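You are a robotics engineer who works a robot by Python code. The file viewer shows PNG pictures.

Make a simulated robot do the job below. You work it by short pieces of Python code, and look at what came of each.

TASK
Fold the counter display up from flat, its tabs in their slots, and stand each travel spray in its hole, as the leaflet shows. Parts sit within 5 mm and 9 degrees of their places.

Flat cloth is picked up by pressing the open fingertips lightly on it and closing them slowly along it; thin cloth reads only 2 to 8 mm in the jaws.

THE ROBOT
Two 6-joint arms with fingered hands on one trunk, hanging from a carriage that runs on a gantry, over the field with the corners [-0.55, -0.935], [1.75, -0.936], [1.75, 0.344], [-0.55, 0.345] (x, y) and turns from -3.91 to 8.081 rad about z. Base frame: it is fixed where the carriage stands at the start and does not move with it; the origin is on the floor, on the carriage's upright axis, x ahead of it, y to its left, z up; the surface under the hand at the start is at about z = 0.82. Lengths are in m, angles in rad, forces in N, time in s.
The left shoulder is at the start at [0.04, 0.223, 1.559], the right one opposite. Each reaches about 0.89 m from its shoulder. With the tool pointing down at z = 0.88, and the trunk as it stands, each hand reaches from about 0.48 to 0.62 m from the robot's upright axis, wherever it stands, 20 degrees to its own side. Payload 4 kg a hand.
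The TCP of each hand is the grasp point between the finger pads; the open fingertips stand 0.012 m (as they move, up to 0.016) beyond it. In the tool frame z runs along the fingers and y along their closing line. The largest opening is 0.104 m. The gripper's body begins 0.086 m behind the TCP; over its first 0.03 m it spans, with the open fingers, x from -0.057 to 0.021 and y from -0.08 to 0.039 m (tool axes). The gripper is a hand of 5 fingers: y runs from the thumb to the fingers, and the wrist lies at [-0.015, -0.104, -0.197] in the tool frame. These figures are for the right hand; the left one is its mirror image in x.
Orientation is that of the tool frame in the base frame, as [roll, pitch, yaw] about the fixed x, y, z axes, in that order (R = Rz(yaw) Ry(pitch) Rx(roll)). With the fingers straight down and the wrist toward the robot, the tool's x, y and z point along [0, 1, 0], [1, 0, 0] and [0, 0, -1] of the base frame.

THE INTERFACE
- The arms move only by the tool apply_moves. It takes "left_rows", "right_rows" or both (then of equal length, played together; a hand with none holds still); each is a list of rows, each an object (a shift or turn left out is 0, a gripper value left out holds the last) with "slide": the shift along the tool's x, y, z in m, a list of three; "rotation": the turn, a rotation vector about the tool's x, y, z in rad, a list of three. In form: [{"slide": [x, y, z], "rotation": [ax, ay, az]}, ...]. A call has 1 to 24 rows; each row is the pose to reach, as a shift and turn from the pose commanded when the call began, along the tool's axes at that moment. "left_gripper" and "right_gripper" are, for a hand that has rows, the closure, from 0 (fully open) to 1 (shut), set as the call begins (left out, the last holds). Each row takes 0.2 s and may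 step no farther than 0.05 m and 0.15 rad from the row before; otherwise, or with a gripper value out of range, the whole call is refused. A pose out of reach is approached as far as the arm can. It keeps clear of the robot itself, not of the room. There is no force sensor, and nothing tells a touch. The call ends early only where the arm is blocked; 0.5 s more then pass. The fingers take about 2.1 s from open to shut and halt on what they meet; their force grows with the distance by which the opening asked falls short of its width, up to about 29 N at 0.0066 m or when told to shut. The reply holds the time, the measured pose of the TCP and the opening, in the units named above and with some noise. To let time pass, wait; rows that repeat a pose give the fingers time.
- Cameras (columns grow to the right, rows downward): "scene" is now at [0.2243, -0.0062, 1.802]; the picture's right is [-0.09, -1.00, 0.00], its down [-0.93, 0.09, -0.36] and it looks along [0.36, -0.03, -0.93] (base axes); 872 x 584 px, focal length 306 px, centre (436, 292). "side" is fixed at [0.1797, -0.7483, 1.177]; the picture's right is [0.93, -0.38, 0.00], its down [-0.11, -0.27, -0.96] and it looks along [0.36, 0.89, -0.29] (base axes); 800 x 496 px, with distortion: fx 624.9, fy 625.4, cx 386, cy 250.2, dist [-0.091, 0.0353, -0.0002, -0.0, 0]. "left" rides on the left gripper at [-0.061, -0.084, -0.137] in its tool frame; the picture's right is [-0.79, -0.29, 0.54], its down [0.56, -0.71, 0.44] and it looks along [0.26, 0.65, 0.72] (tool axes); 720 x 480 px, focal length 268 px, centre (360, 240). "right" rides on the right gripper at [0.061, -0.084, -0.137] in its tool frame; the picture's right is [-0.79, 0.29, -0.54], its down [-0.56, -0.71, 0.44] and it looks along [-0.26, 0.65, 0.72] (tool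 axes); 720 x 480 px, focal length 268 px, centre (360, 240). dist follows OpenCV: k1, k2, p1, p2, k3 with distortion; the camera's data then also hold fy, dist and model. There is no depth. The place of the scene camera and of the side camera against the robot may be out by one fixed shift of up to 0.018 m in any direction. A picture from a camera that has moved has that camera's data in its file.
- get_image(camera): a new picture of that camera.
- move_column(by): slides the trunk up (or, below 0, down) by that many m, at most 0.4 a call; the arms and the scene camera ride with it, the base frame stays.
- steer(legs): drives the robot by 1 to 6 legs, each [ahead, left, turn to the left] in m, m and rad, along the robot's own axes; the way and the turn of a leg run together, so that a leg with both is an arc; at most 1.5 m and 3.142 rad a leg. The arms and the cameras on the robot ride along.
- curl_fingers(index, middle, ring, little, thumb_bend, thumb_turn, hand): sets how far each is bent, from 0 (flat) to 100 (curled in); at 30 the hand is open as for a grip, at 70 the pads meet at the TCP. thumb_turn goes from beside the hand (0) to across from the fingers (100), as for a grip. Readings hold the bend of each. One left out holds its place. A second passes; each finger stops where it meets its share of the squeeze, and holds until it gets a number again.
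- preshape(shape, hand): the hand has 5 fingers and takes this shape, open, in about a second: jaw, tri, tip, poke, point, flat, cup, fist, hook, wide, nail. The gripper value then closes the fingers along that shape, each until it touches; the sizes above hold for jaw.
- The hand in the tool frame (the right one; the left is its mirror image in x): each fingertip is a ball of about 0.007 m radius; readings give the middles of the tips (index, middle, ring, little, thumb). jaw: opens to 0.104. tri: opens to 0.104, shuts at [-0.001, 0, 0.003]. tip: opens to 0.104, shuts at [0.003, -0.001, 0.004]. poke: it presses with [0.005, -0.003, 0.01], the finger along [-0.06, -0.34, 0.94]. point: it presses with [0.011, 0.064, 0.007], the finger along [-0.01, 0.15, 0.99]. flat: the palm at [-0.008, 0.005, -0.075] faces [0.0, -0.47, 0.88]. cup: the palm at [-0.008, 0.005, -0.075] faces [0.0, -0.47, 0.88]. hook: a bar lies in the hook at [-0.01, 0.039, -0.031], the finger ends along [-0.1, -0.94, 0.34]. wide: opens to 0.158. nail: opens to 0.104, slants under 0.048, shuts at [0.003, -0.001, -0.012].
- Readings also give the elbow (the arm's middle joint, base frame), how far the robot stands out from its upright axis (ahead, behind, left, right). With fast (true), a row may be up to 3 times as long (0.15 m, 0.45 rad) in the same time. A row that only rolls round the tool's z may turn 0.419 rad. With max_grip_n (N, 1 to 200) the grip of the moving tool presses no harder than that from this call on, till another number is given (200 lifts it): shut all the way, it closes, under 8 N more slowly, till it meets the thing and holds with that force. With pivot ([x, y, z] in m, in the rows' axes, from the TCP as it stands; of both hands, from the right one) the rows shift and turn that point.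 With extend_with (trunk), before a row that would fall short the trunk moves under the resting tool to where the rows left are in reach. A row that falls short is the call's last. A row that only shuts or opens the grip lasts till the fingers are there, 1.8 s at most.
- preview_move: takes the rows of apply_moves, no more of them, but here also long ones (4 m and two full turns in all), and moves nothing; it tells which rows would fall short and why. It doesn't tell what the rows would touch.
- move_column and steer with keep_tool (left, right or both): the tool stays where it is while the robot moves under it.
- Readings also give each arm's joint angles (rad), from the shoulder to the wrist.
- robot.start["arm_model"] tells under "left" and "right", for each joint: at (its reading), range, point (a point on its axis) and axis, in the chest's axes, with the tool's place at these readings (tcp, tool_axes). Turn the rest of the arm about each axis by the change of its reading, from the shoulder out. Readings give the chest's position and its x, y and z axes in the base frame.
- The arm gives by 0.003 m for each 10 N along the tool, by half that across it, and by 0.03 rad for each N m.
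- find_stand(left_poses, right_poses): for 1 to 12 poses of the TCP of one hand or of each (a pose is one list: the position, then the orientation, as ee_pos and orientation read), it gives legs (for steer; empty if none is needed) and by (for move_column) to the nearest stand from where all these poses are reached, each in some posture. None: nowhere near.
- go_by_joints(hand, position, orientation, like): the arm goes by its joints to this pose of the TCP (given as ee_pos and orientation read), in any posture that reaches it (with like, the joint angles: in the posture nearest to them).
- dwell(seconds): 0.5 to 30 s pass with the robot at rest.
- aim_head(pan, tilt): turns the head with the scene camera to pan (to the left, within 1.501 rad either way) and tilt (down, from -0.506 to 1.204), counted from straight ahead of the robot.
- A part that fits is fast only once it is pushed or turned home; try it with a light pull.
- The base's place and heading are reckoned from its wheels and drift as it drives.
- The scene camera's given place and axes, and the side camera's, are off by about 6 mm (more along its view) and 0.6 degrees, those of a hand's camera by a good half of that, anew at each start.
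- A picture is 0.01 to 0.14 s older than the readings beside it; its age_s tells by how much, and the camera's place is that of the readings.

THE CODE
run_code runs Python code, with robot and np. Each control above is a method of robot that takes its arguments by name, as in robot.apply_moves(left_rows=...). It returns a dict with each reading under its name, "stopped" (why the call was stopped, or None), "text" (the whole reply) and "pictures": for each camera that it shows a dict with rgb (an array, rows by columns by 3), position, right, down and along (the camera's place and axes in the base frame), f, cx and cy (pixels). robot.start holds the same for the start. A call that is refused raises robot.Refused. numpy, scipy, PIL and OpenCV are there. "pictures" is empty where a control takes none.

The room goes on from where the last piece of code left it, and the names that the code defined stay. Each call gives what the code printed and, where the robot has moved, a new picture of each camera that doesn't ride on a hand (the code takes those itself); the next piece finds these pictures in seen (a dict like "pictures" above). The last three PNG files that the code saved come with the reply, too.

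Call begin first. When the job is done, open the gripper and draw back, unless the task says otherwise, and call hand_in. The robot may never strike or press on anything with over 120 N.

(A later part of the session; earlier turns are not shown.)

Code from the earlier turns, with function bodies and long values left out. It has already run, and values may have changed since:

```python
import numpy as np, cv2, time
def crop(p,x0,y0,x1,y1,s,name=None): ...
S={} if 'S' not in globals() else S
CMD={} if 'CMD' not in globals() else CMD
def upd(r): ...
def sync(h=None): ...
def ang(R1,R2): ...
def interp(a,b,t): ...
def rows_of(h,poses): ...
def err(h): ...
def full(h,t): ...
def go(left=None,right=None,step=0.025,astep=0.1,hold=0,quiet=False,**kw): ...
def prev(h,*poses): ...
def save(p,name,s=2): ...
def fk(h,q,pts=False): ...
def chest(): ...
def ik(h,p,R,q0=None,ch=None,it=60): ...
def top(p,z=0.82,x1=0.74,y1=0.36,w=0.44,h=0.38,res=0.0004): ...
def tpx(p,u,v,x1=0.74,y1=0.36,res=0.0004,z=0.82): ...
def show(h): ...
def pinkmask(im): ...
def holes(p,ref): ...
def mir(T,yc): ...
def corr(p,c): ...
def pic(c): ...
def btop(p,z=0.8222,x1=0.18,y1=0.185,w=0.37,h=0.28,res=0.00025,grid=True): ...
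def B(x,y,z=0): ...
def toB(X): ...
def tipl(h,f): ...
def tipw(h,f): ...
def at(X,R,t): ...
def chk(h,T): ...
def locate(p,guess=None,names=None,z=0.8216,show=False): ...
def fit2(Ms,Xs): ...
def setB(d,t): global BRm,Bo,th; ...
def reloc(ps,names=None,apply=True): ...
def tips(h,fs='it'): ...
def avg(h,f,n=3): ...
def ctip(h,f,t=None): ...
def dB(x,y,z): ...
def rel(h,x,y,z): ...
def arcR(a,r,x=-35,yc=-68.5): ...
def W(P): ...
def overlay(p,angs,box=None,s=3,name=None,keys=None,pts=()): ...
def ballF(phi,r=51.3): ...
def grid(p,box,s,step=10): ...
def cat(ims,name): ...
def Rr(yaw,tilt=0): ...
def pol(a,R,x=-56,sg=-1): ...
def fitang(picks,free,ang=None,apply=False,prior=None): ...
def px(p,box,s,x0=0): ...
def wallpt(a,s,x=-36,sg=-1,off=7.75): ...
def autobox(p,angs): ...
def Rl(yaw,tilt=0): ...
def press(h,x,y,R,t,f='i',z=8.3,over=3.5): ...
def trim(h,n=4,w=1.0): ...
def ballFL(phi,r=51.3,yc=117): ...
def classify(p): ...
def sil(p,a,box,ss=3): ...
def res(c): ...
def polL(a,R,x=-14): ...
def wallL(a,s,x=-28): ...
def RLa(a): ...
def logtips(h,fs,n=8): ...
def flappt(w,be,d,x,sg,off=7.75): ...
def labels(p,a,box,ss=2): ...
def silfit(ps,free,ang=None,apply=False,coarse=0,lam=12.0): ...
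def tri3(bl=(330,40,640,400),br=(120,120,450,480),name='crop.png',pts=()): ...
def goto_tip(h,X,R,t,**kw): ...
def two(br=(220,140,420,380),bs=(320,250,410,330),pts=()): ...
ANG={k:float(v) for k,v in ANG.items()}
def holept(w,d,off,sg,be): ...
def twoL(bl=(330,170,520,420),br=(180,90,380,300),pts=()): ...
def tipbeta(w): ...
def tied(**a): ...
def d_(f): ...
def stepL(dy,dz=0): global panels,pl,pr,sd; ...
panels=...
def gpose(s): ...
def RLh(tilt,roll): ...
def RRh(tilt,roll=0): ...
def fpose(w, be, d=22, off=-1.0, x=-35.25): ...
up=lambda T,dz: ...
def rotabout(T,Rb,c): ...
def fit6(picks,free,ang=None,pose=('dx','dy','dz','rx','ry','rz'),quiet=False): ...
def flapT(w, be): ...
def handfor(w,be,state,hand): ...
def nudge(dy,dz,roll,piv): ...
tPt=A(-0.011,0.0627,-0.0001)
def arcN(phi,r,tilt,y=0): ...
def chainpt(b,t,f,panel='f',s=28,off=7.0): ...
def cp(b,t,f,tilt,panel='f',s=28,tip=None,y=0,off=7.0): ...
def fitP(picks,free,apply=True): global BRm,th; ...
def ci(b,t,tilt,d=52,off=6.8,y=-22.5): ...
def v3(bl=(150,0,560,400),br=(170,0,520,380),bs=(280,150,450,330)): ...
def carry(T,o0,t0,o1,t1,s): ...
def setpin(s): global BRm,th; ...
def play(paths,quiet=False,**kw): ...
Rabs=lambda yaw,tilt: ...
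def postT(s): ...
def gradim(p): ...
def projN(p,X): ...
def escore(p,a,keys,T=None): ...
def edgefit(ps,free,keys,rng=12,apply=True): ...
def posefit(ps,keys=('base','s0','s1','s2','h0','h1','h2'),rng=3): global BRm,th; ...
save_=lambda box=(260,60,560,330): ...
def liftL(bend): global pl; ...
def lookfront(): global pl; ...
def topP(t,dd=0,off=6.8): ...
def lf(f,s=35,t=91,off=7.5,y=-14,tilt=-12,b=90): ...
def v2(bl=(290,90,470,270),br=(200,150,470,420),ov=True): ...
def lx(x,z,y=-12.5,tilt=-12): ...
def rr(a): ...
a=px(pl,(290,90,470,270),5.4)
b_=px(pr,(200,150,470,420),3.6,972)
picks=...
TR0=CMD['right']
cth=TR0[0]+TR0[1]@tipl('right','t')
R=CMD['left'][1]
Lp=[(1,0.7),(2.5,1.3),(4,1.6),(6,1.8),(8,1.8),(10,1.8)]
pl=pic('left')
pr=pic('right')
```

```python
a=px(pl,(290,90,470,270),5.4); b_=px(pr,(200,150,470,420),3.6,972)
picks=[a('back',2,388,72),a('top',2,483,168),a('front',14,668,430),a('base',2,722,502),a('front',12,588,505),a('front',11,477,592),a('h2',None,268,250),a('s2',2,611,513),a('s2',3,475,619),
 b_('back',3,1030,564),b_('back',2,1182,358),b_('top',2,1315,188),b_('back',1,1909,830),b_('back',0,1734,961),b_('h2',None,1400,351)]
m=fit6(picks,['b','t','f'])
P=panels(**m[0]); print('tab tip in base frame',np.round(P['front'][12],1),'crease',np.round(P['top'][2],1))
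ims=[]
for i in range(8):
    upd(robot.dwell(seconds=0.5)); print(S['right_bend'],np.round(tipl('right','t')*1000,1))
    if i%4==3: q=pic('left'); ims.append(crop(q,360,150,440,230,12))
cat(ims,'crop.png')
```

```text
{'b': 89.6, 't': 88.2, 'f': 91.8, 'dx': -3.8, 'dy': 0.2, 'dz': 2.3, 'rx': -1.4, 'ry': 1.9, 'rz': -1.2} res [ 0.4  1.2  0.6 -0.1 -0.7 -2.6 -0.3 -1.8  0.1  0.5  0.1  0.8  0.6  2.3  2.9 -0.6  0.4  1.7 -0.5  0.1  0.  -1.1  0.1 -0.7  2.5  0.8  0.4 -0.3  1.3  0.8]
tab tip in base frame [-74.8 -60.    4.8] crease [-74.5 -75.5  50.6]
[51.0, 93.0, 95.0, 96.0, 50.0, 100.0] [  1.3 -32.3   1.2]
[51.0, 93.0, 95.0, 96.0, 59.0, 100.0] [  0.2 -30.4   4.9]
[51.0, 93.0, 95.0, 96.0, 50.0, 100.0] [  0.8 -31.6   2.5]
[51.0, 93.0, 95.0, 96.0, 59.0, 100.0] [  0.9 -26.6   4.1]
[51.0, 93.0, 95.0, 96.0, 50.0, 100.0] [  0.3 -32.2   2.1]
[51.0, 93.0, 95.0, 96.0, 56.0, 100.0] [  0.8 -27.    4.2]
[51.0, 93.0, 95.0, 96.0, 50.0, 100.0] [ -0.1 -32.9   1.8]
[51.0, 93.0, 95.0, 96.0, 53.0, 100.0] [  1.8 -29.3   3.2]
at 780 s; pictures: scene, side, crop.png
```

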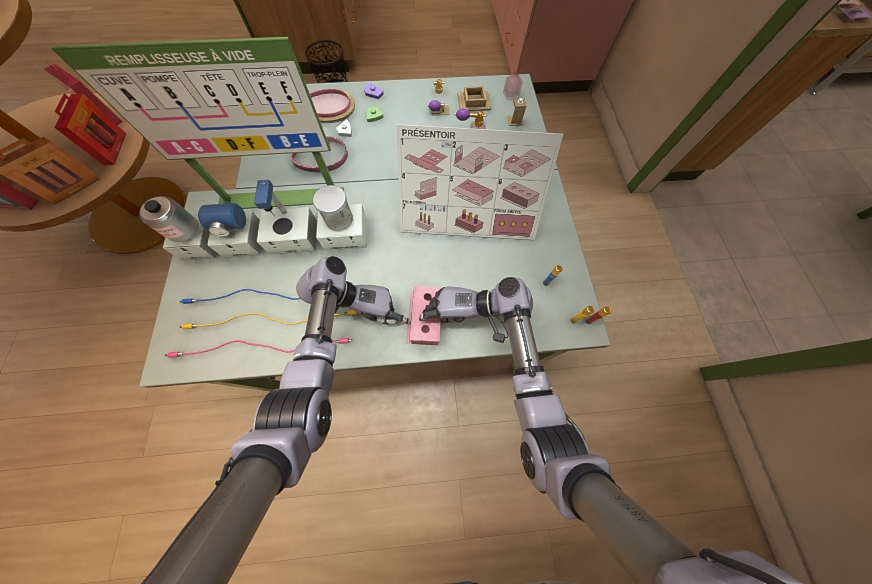

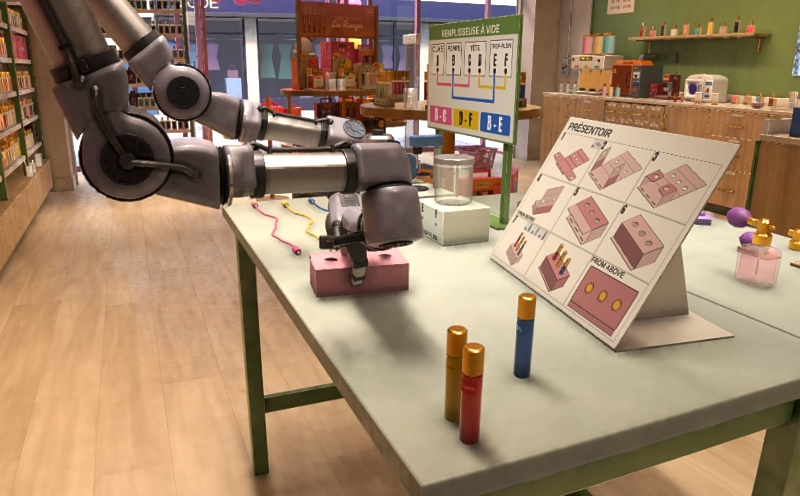

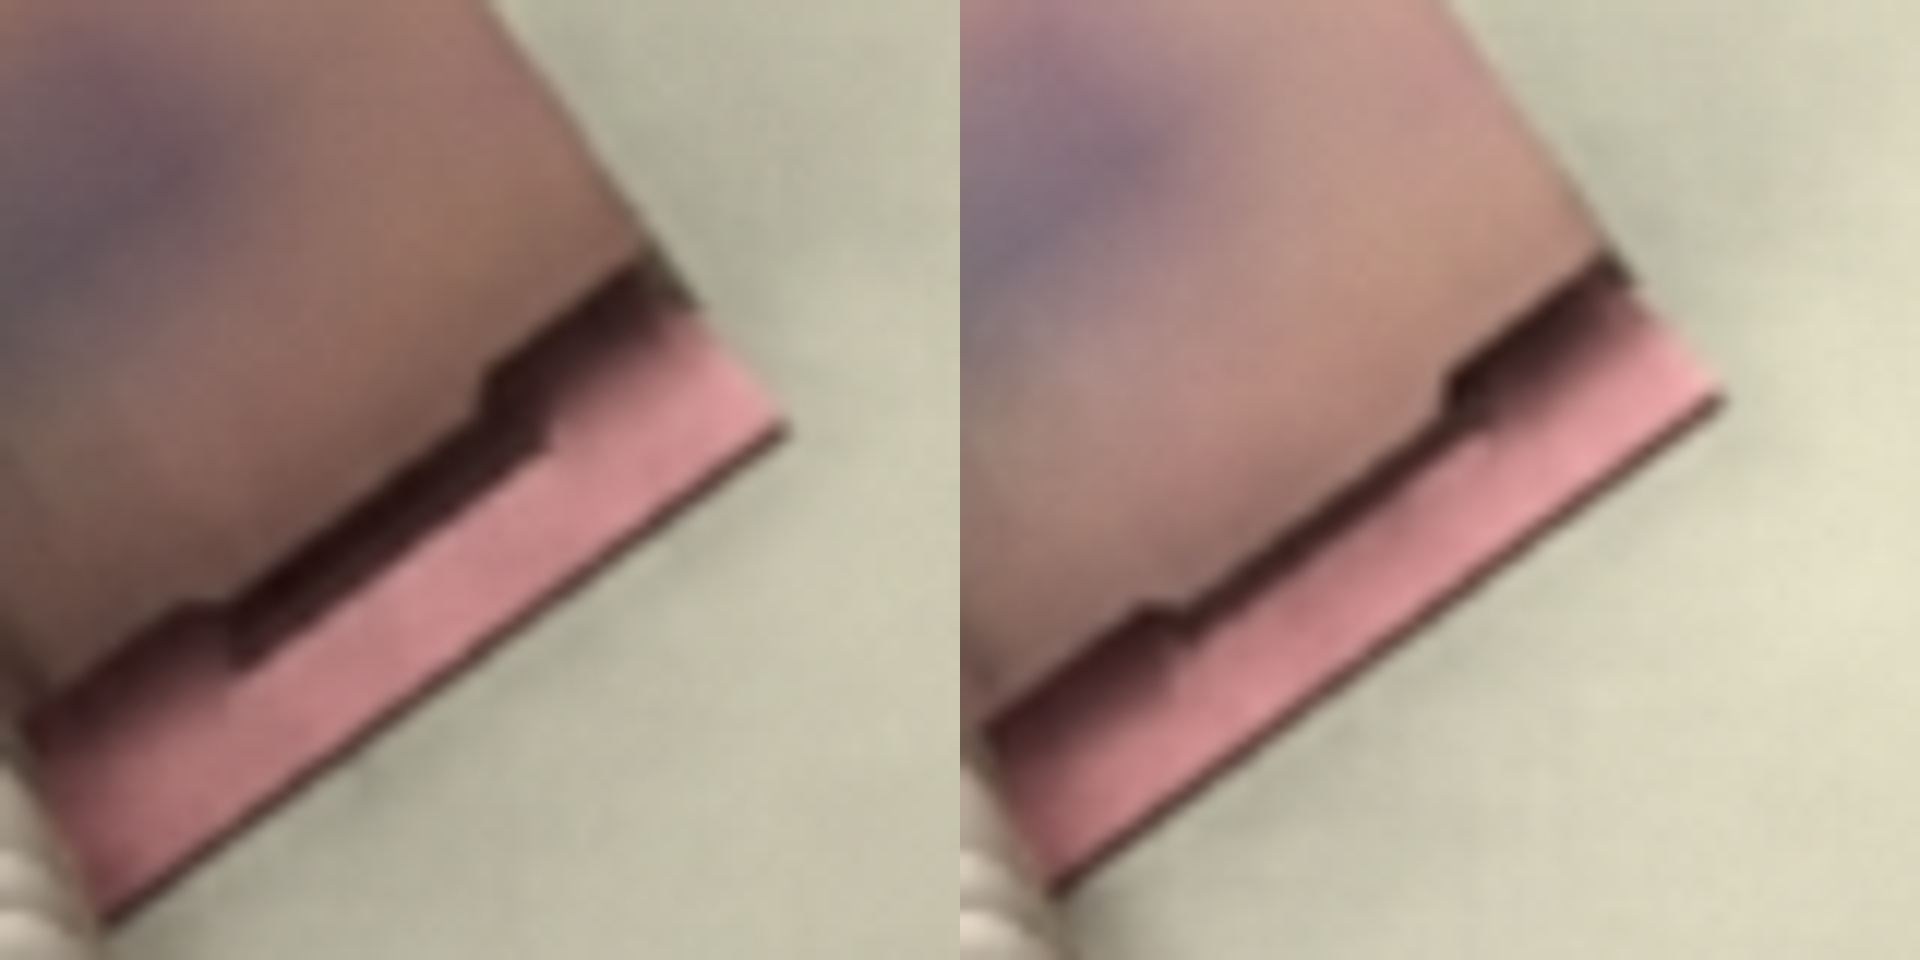

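```python
r=robot.apply_moves(right_rows=[{"slide":[0,0,0]}]*6,right_gripper=0.56,max_grip_n=200); upd(r)
for i in range(5):
    upd(robot.dwell(seconds=0.5)); print(S['right_shape'],S['right_bend'],np.round(tipl('right','t')*1000,1),np.round(tipl('right','i')*1000,1))
print(avg('left','i'),avg('right','i'),avg('right','t'))
pl=pic('left');pr=pic('right');sd=pic('side');v2(ov=False)
cat([crop(pl,360,150,440,230,12)],'crop.png')
```

```text
tip [56.0, 95.0, 97.0, 98.0, 55.0, 100.0] [  0.3 -27.9   2.8] [ 7.6 25.   4.6]
tip [53.0, 93.0, 95.0, 96.0, 54.0, 100.0] [ -0.3 -31.5   3.2] [ 8.  28.4  3.9]
tip [53.0, 93.0, 95.0, 96.0, 51.0, 100.0] [ -0.3 -31.5   3.2] [ 8.  28.4  3.9]
tip [53.0, 93.0, 95.0, 96.0, 52.0, 100.0] [ -0.7 -30.7   3.3] [ 8.  28.4  3.9]
tip [53.0, 93.0, 95.0, 96.0, 52.0, 100.0] [ -0.7 -30.7   3.3] [ 8.  28.4  3.9]
(array([-86.4875, -15.6959,  11.6614]), array([-0.5076,  3.1482, -0.7661])) (array([-42.7592, -20.1811,  58.7569]), array([ 0.0177, -0.6564, -1.0335])) (array([  8.8218, -12.3058,  29.6666]), array([ 0.0177, -0.6564, -1.0335]))
at 784 s; pictures: scene, side, crop2.png, crop.png
```

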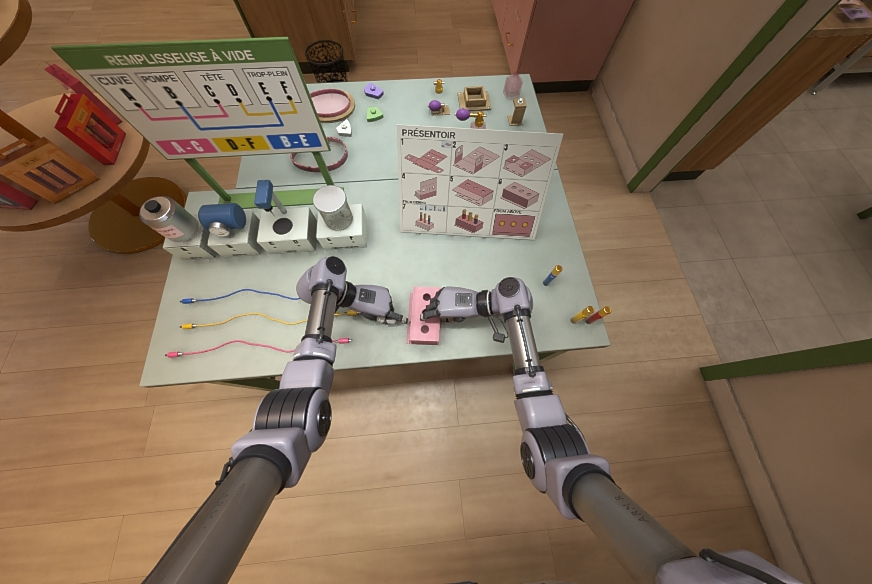

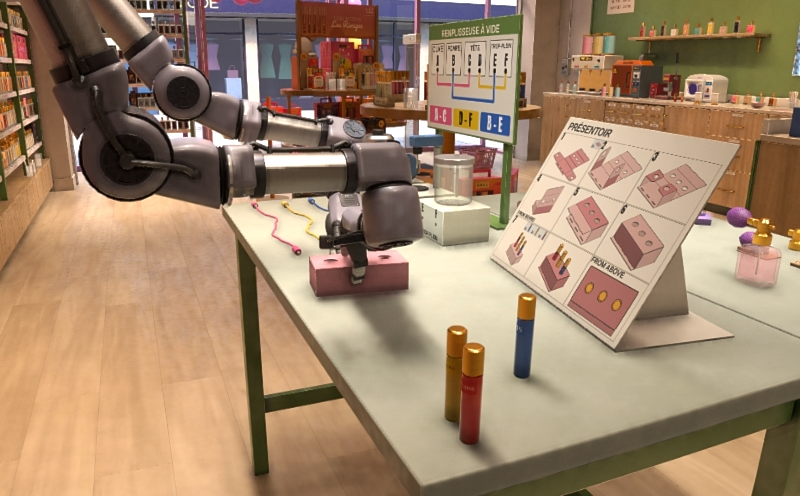

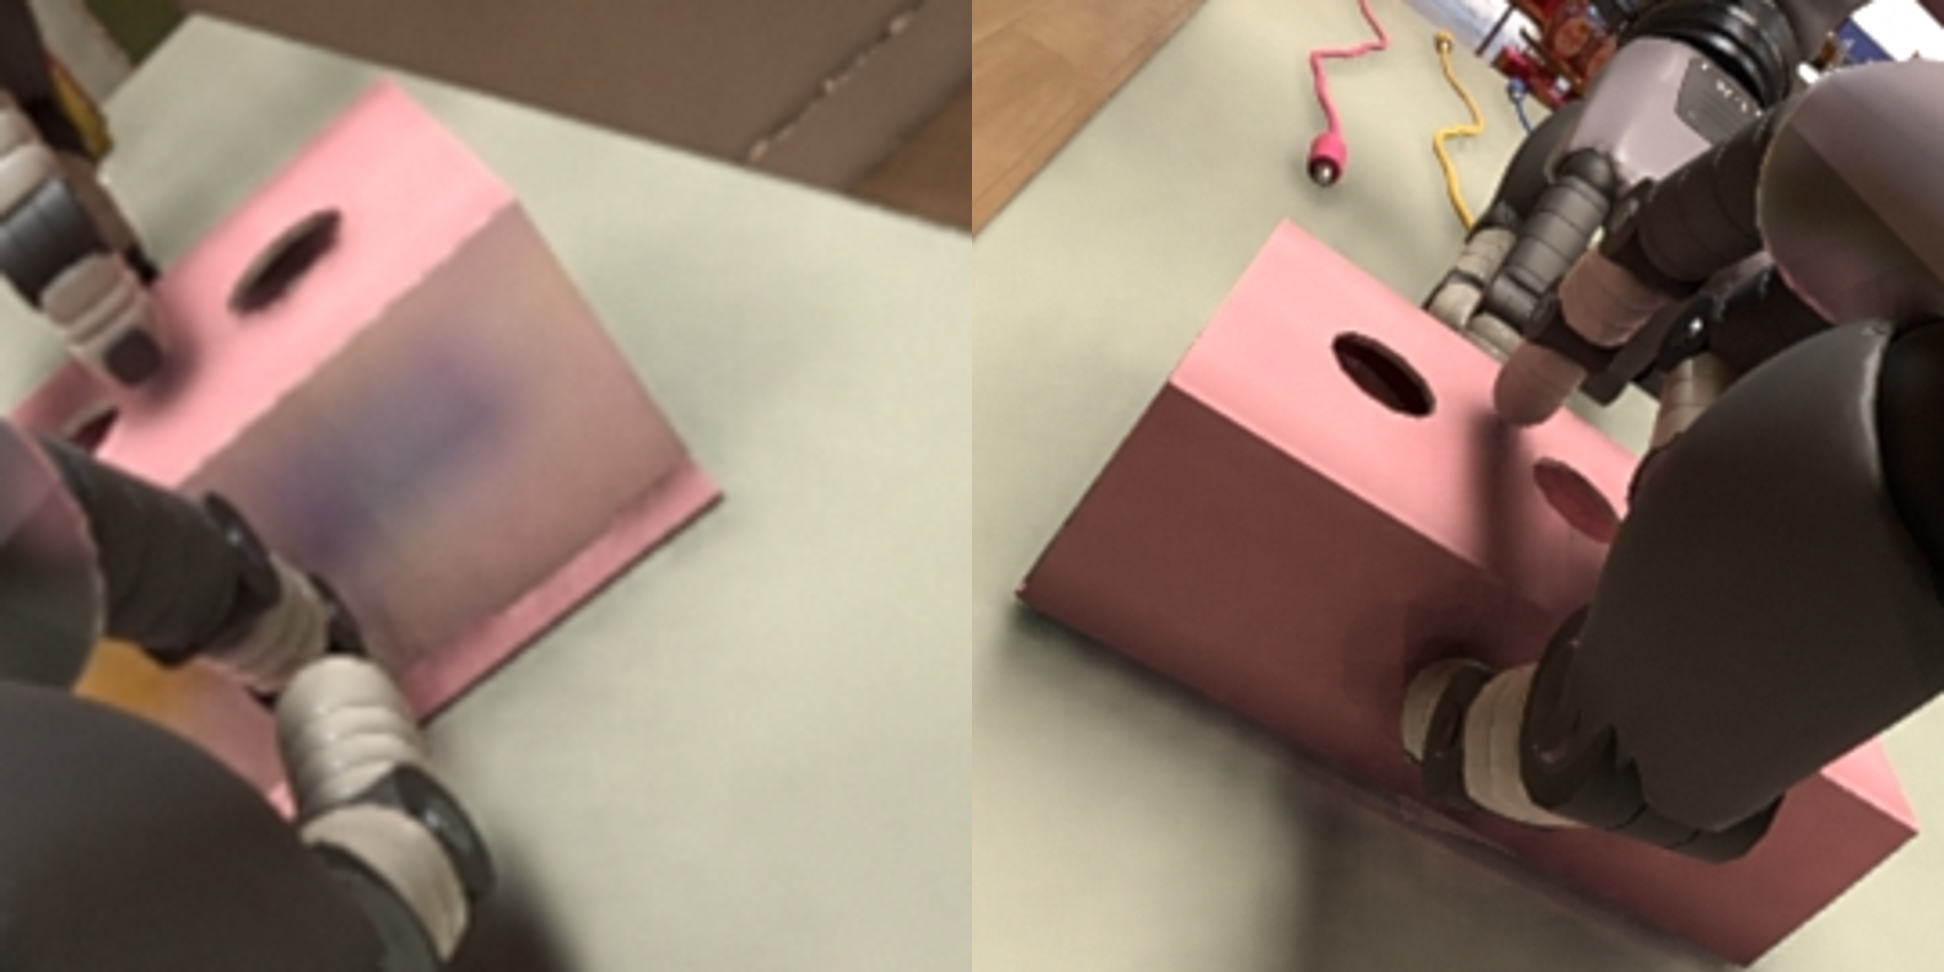

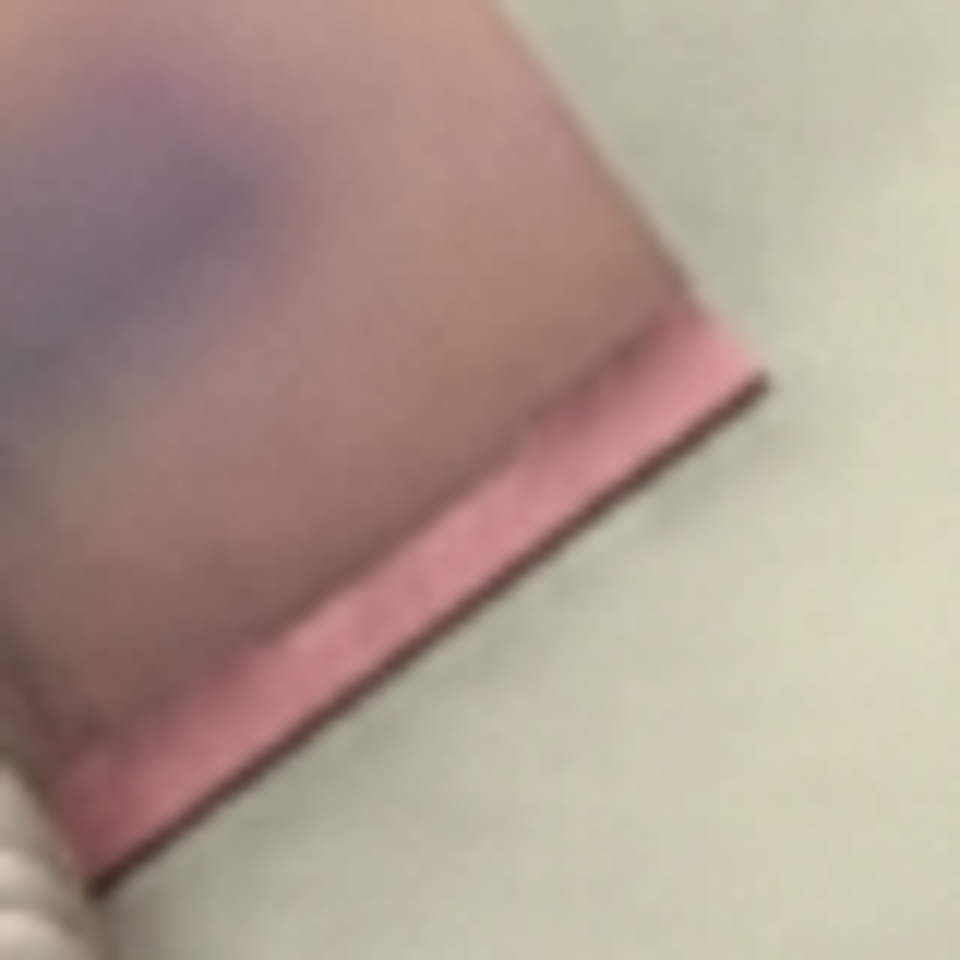

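```python
R=CMD['left'][1]
play({'left':[(rel('left',x,0,0.15*x),R) for x in [1,2,3,4,5,6]]},quiet=True)
print(avg('left','i'),avg('right','i'),avg('right','t'))
pl=pic('left');pr=pic('right');sd=pic('side');v2(ov=False)
cat([crop(pl,360,150,440,230,12)],'crop.png')
```

```text
(array([-80.684 , -15.3514,  12.6614]), array([-0.1408,  3.299 , -0.6661])) (array([-42.7592, -20.1811,  58.7569]), array([ 0.0177, -0.6564, -1.0335])) (array([  8.8218, -12.3058,  29.6666]), array([ 0.0177, -0.6564, -1.0335]))
at 786 s; pictures: scene, side, crop2.png, crop.png
```

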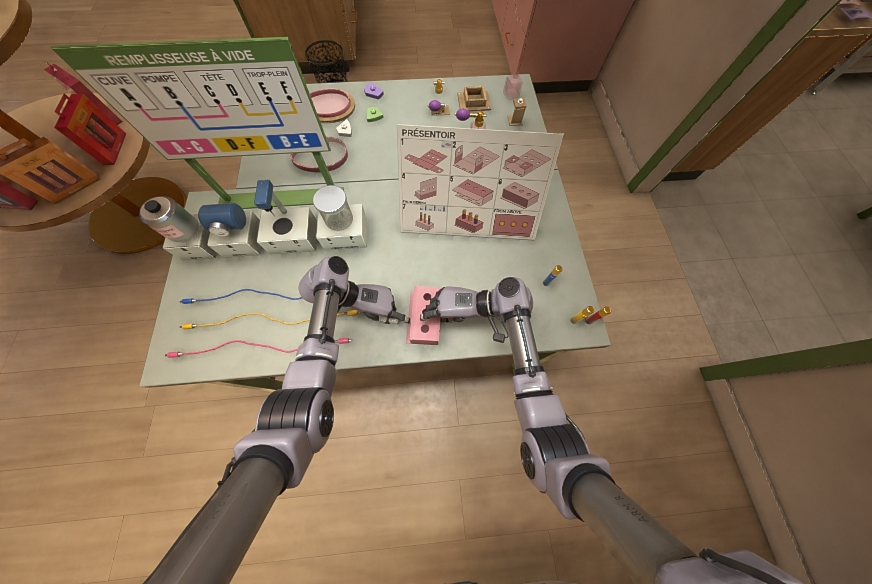

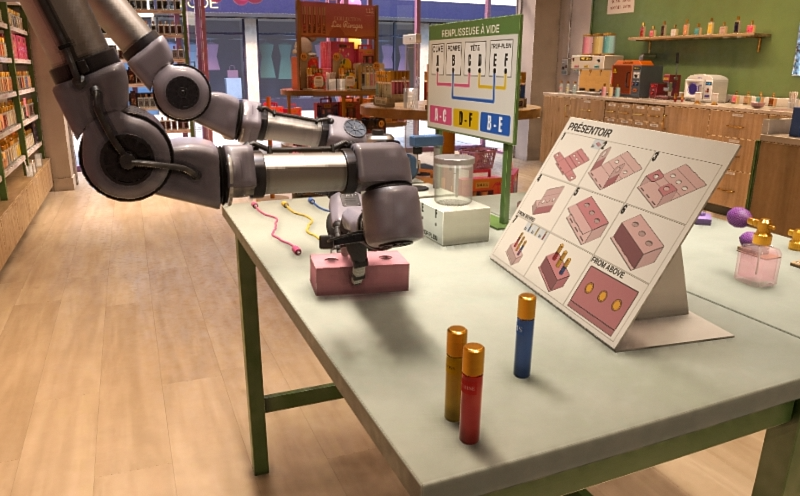

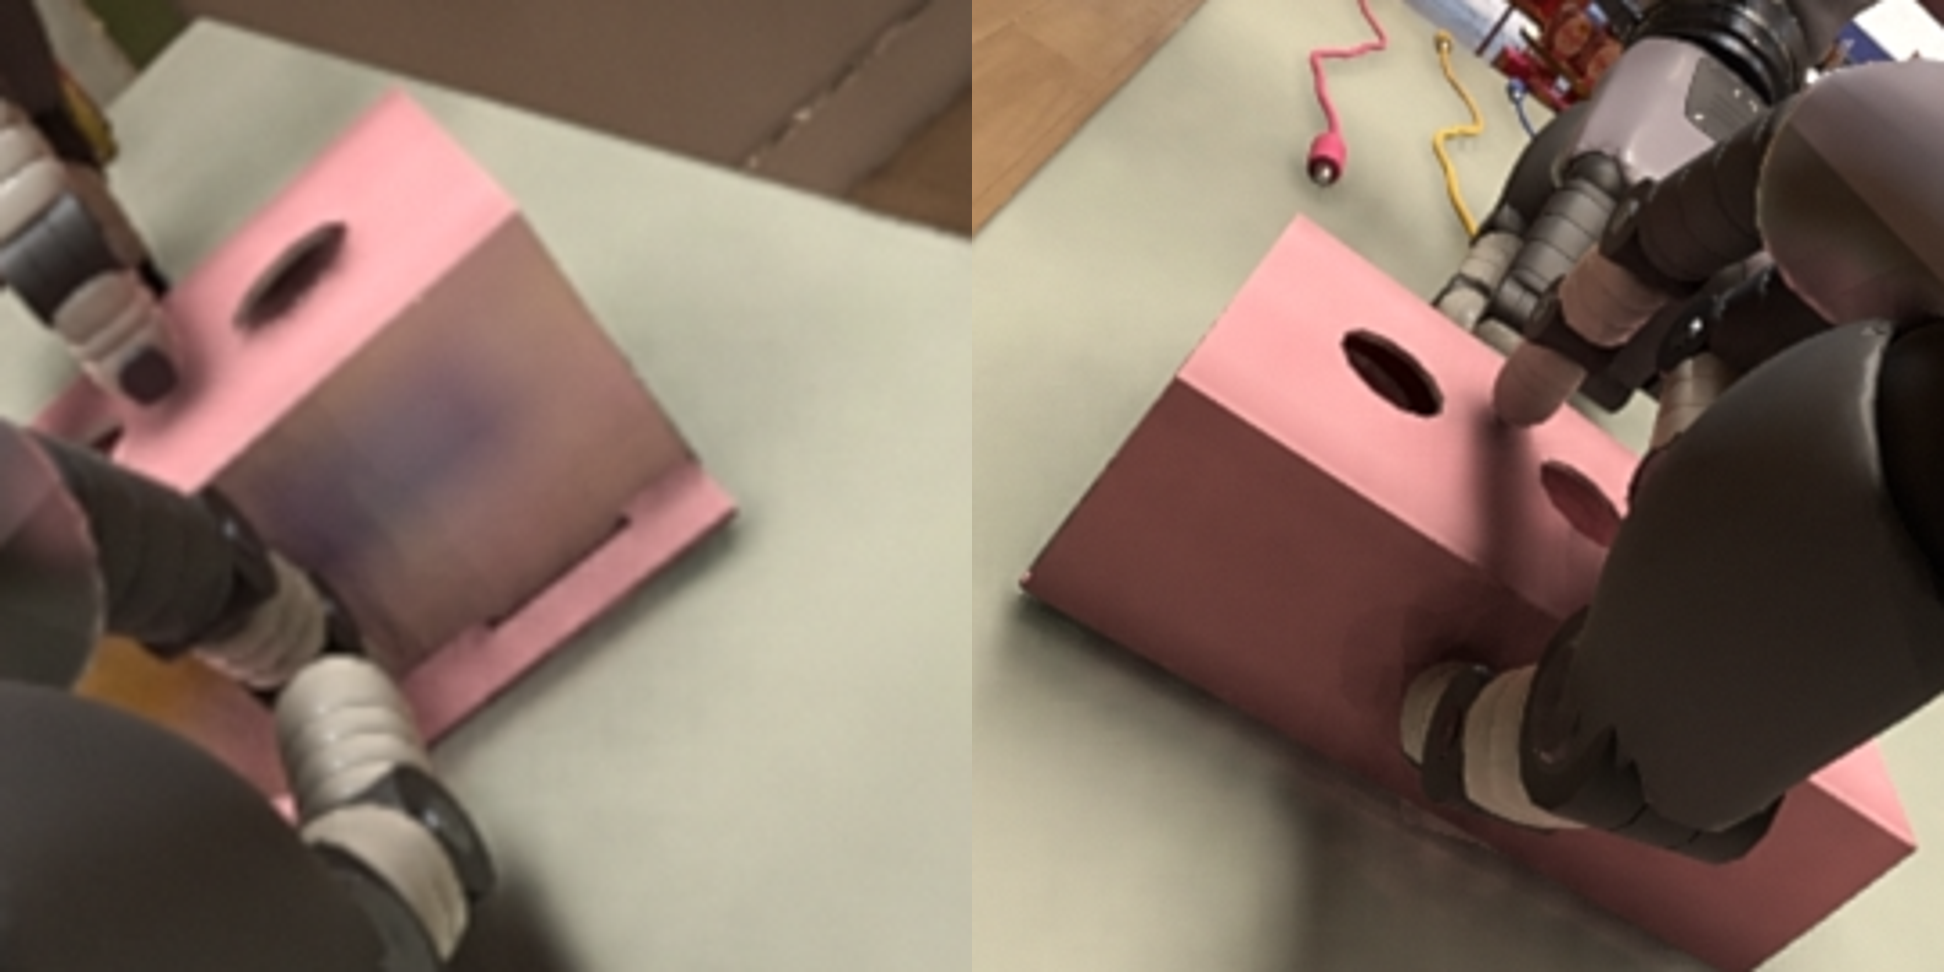

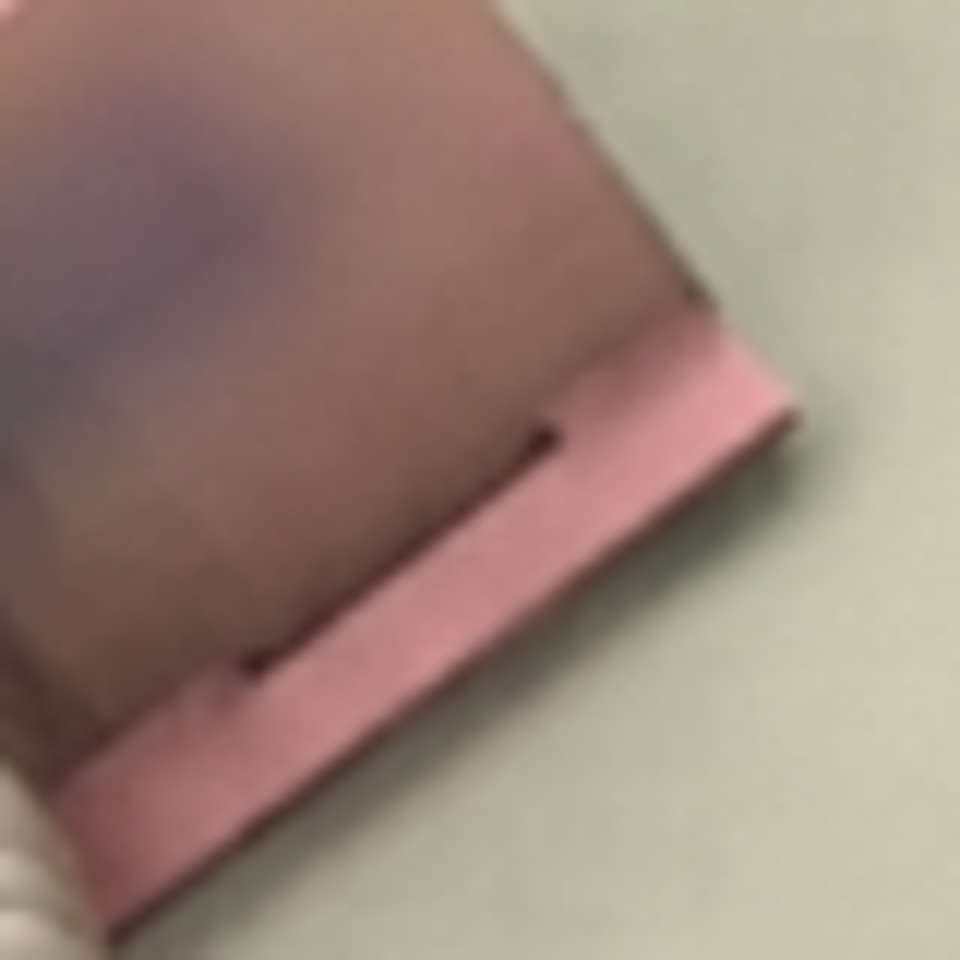

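```python
TR0=CMD['right']; cth=TR0[0]+TR0[1]@tipl('right','t'); tI2=tipl('right','i')
R=CMD['left'][1]
Rp=[up(rr(-a),-0.0015*a/8) for a in [1,2,3,4,5,6,7,8]]
print([np.round(toB(T[0]+T[1]@tI2),1) for T in Rp[-2:]])
play({'left':[(rel('left',0,0,-0.25*k),R) for k in range(1,9)],'right':Rp},quiet=True)
print(avg('left','i'),avg('right','i'),avg('right','t'))
pl=pic('left');pr=pic('right');sd=pic('side');v2(ov=False)
cat([crop(pl,360,150,440,230,12),crop(sd,295,240,425,310,7)],'crop.png')
```

```text
[array([-46.6, -20.2,  52.2]), array([-47. , -20.2,  51.1])]
(array([-80.1602, -16.0825,   9.6512]), array([-0.9408,  2.899 , -1.5661])) (array([-47.4694, -18.4019,  53.8723]), array([ 1.2208, -1.5605,  2.2953])) (array([ 10.406 , -11.8558,  30.3181]), array([ 1.2208, -1.5605,  2.2953]))
at 788 s; pictures: scene, side, crop2.png, crop.png
```

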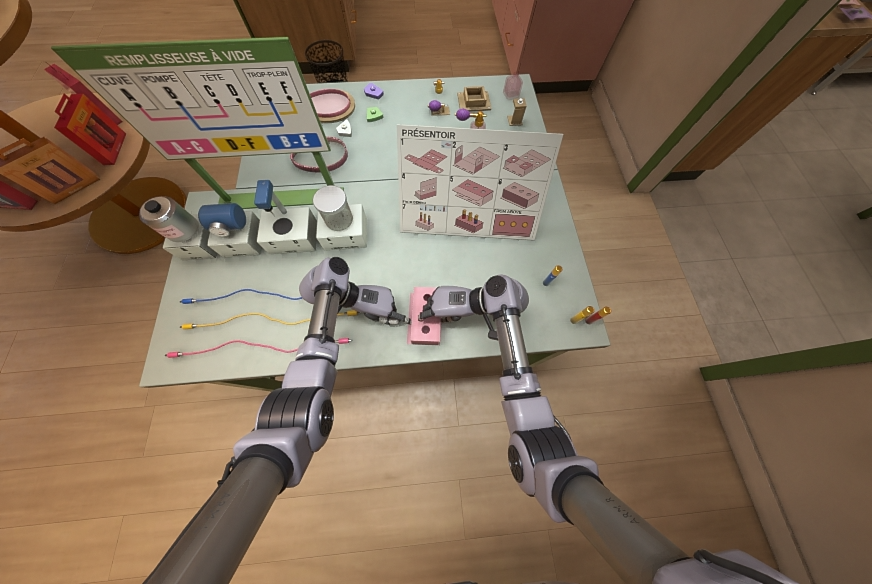

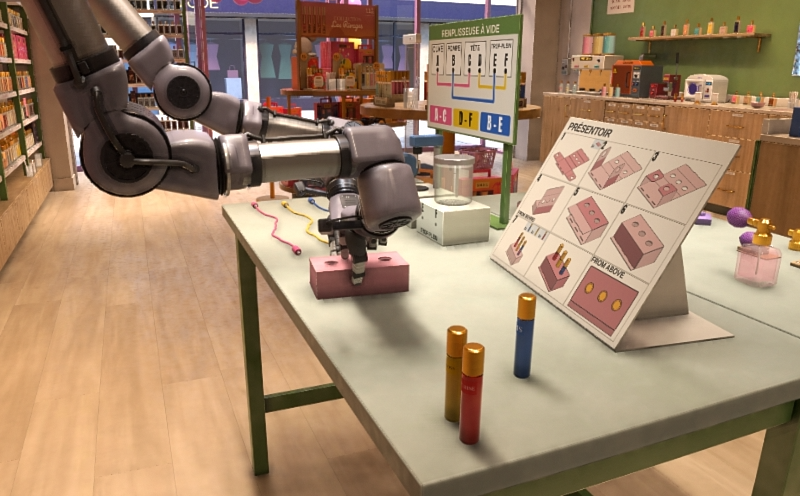

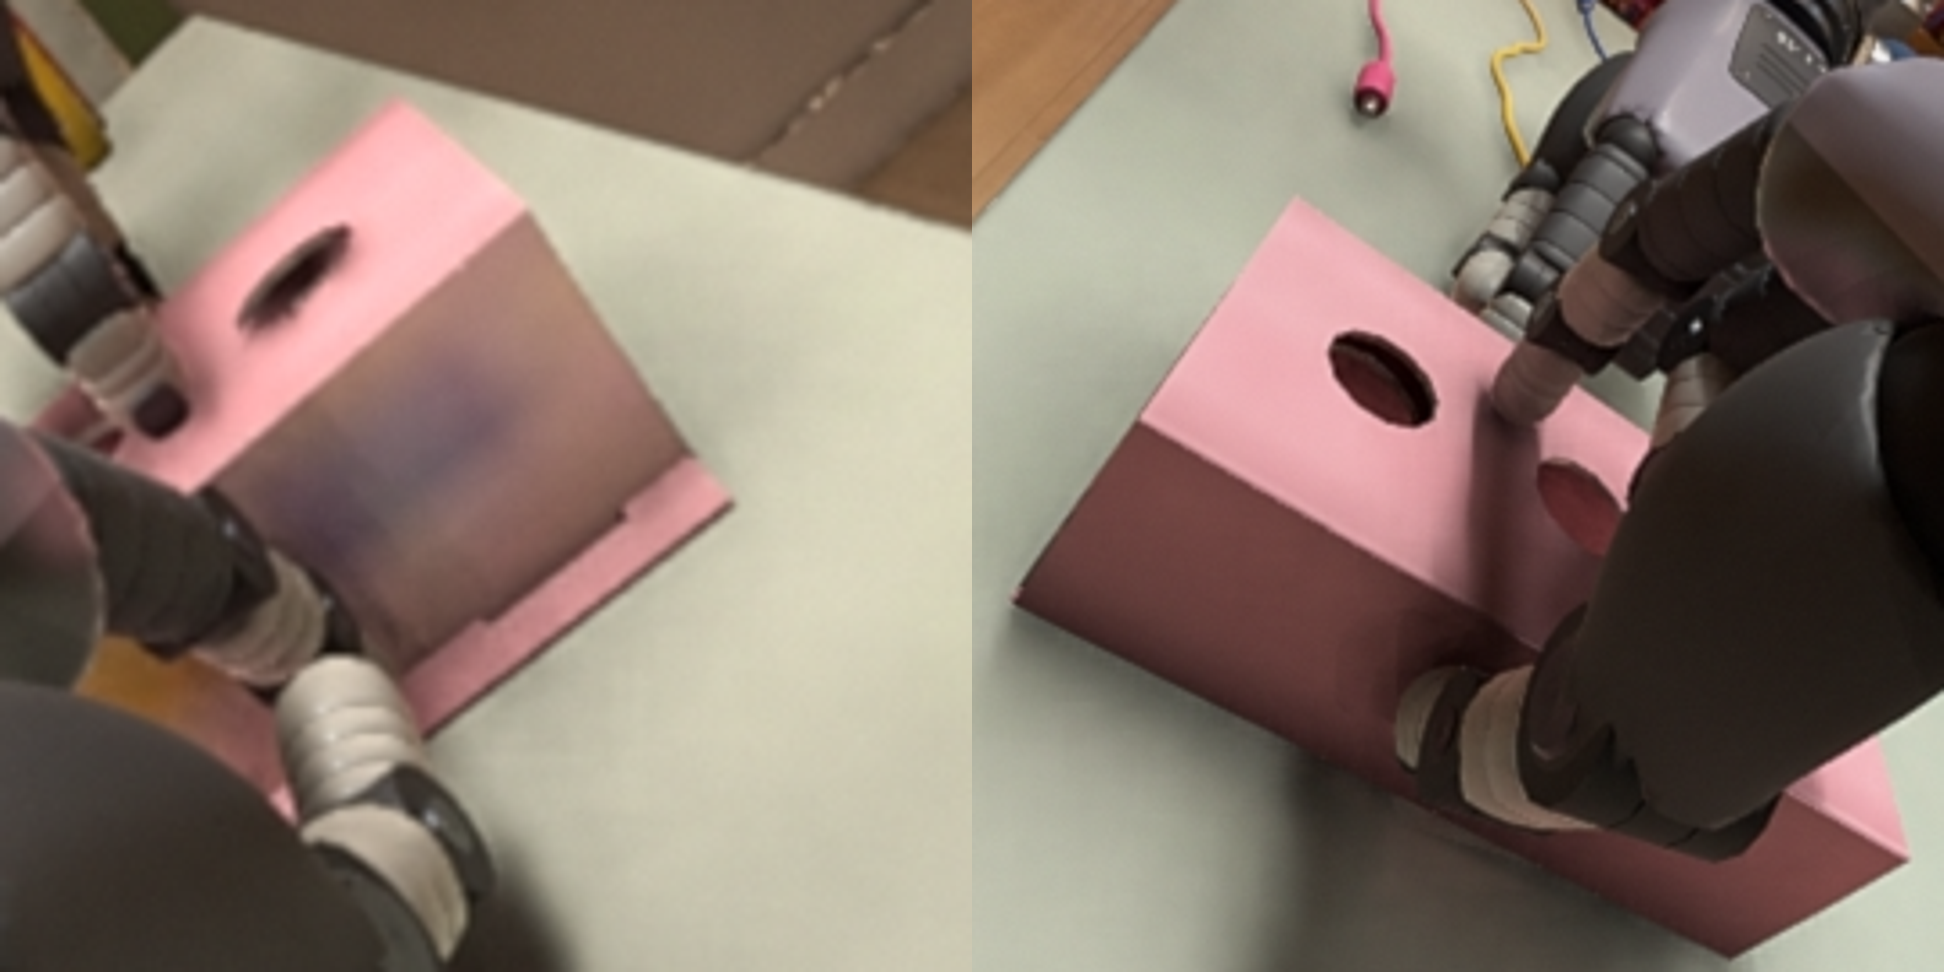

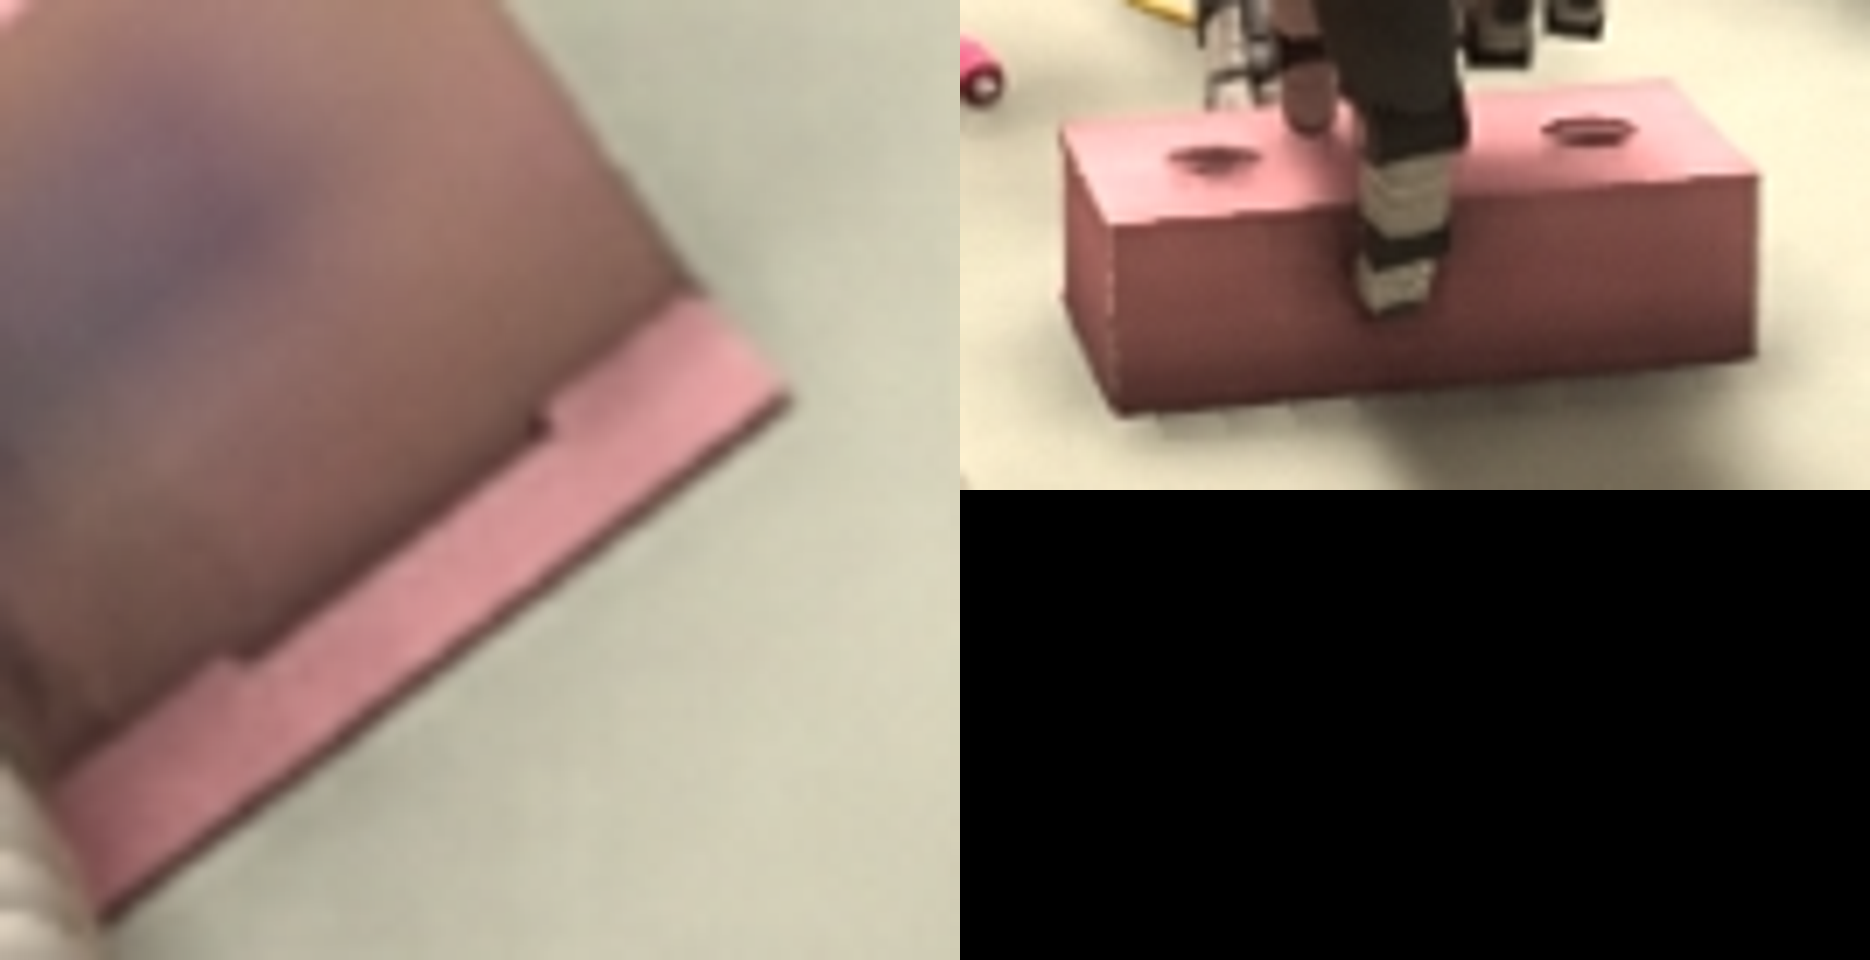

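```python
go(right=(rel('right',0,0,-2),CMD['right'][1]),quiet=True,hold=2)
print(avg('right','i'))
R=CMD['left'][1]
play({'left':[(rel('left',-x,0,0),R) for x in [1,2,3,4,5,6,8,10]]},quiet=True)
pl=pic('left'); im1=crop(pl,360,150,440,230,12)
go(left=(rel('left',-25,0,5),R),quiet=True)
go(left=(rel('left',-15,65,10),R),quiet=True)
pl=pic('left');pr=pic('right');sd=pic('side')
print(avg('right','i'))
cat([im1,crop(pl,300,100,540,340,4)],'crop.png')
```

```text
(array([-47.1262, -18.1664,  53.7392]), array([ 1.4208, -1.8605,  3.8953]))
NOTE {'left hand out of reach, approached as far as the arm can': 'row 2 (row 2: the arm is stretched; short by 0.013 m and 0.0 rad)'}
STOPPED None
left err [-36.0977  -0.9841  -4.9661] [ 0.3209 -0.112   0.1484]
Traceback (most recent call last):
  File "code188", line 8, in <module>
    go(left=(rel('left',-15,65,10),R),quiet=True)
    ~~^^^^^^^^^^^^^^^^^^^^^^^^^^^^^^^^^^^^^^^^^^^
  File "code145", line 7, in play
    if np.linalg.norm(CMD[h][0]-T[0])>0.0005 or np.linalg.norm(meas(h)[0]-T[0])>0.012: raise RuntimeError('move fell short: '+h)
                                                                                       ^^^^^^^^^^^^^^^^^^^^^^^^^^^^^^^^^^^^^^^^^
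RuntimeError: move fell short: left
at 794 s; pictures: scene, side
```

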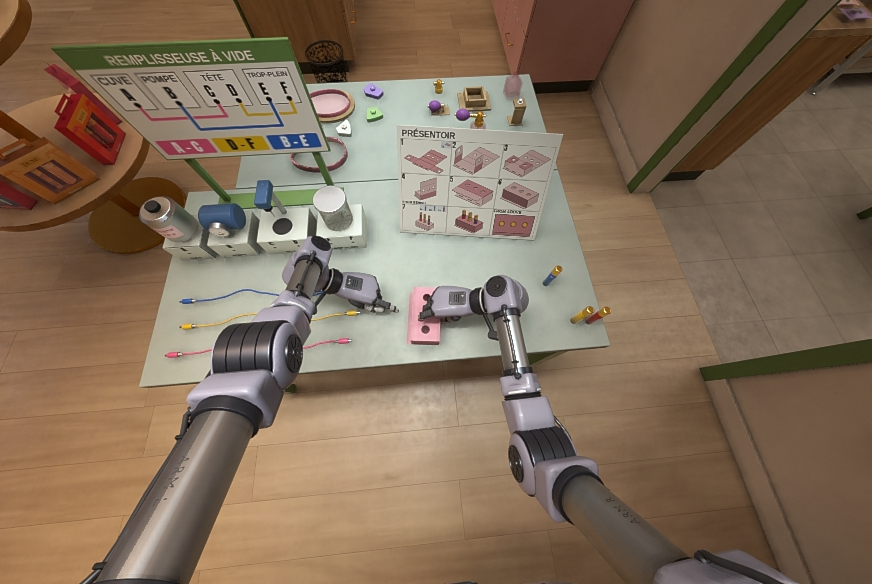

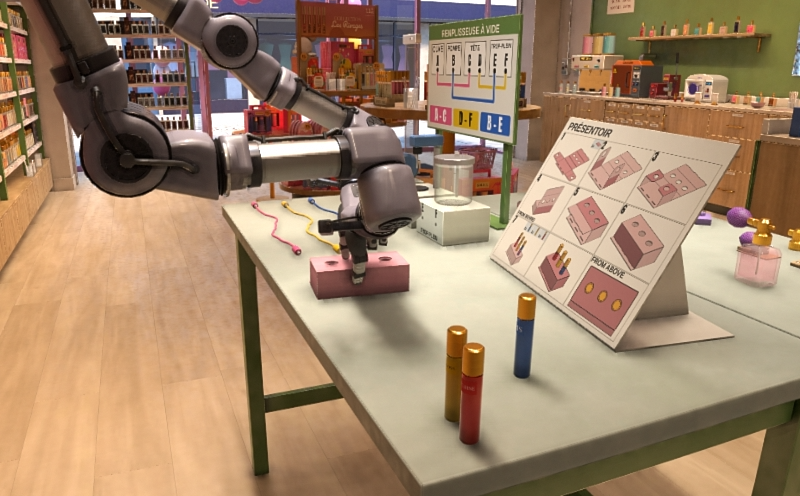

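```python
sync('left')
pl=pic('left');pr=pic('right');sd=pic('side')
print(avg('right','i'),avg('left','i'))
cat([im1,crop(pl,260,60,520,320,3.7)],'crop.png')
```

```text
(array([-47.1822, -18.4206,  52.6246]), array([ 1.5208, -0.6605,  3.3953])) (array([-120.9781,   14.5095,   22.216 ]), array([0., 0., 0.]))
at 794 s; pictures: crop.png
```

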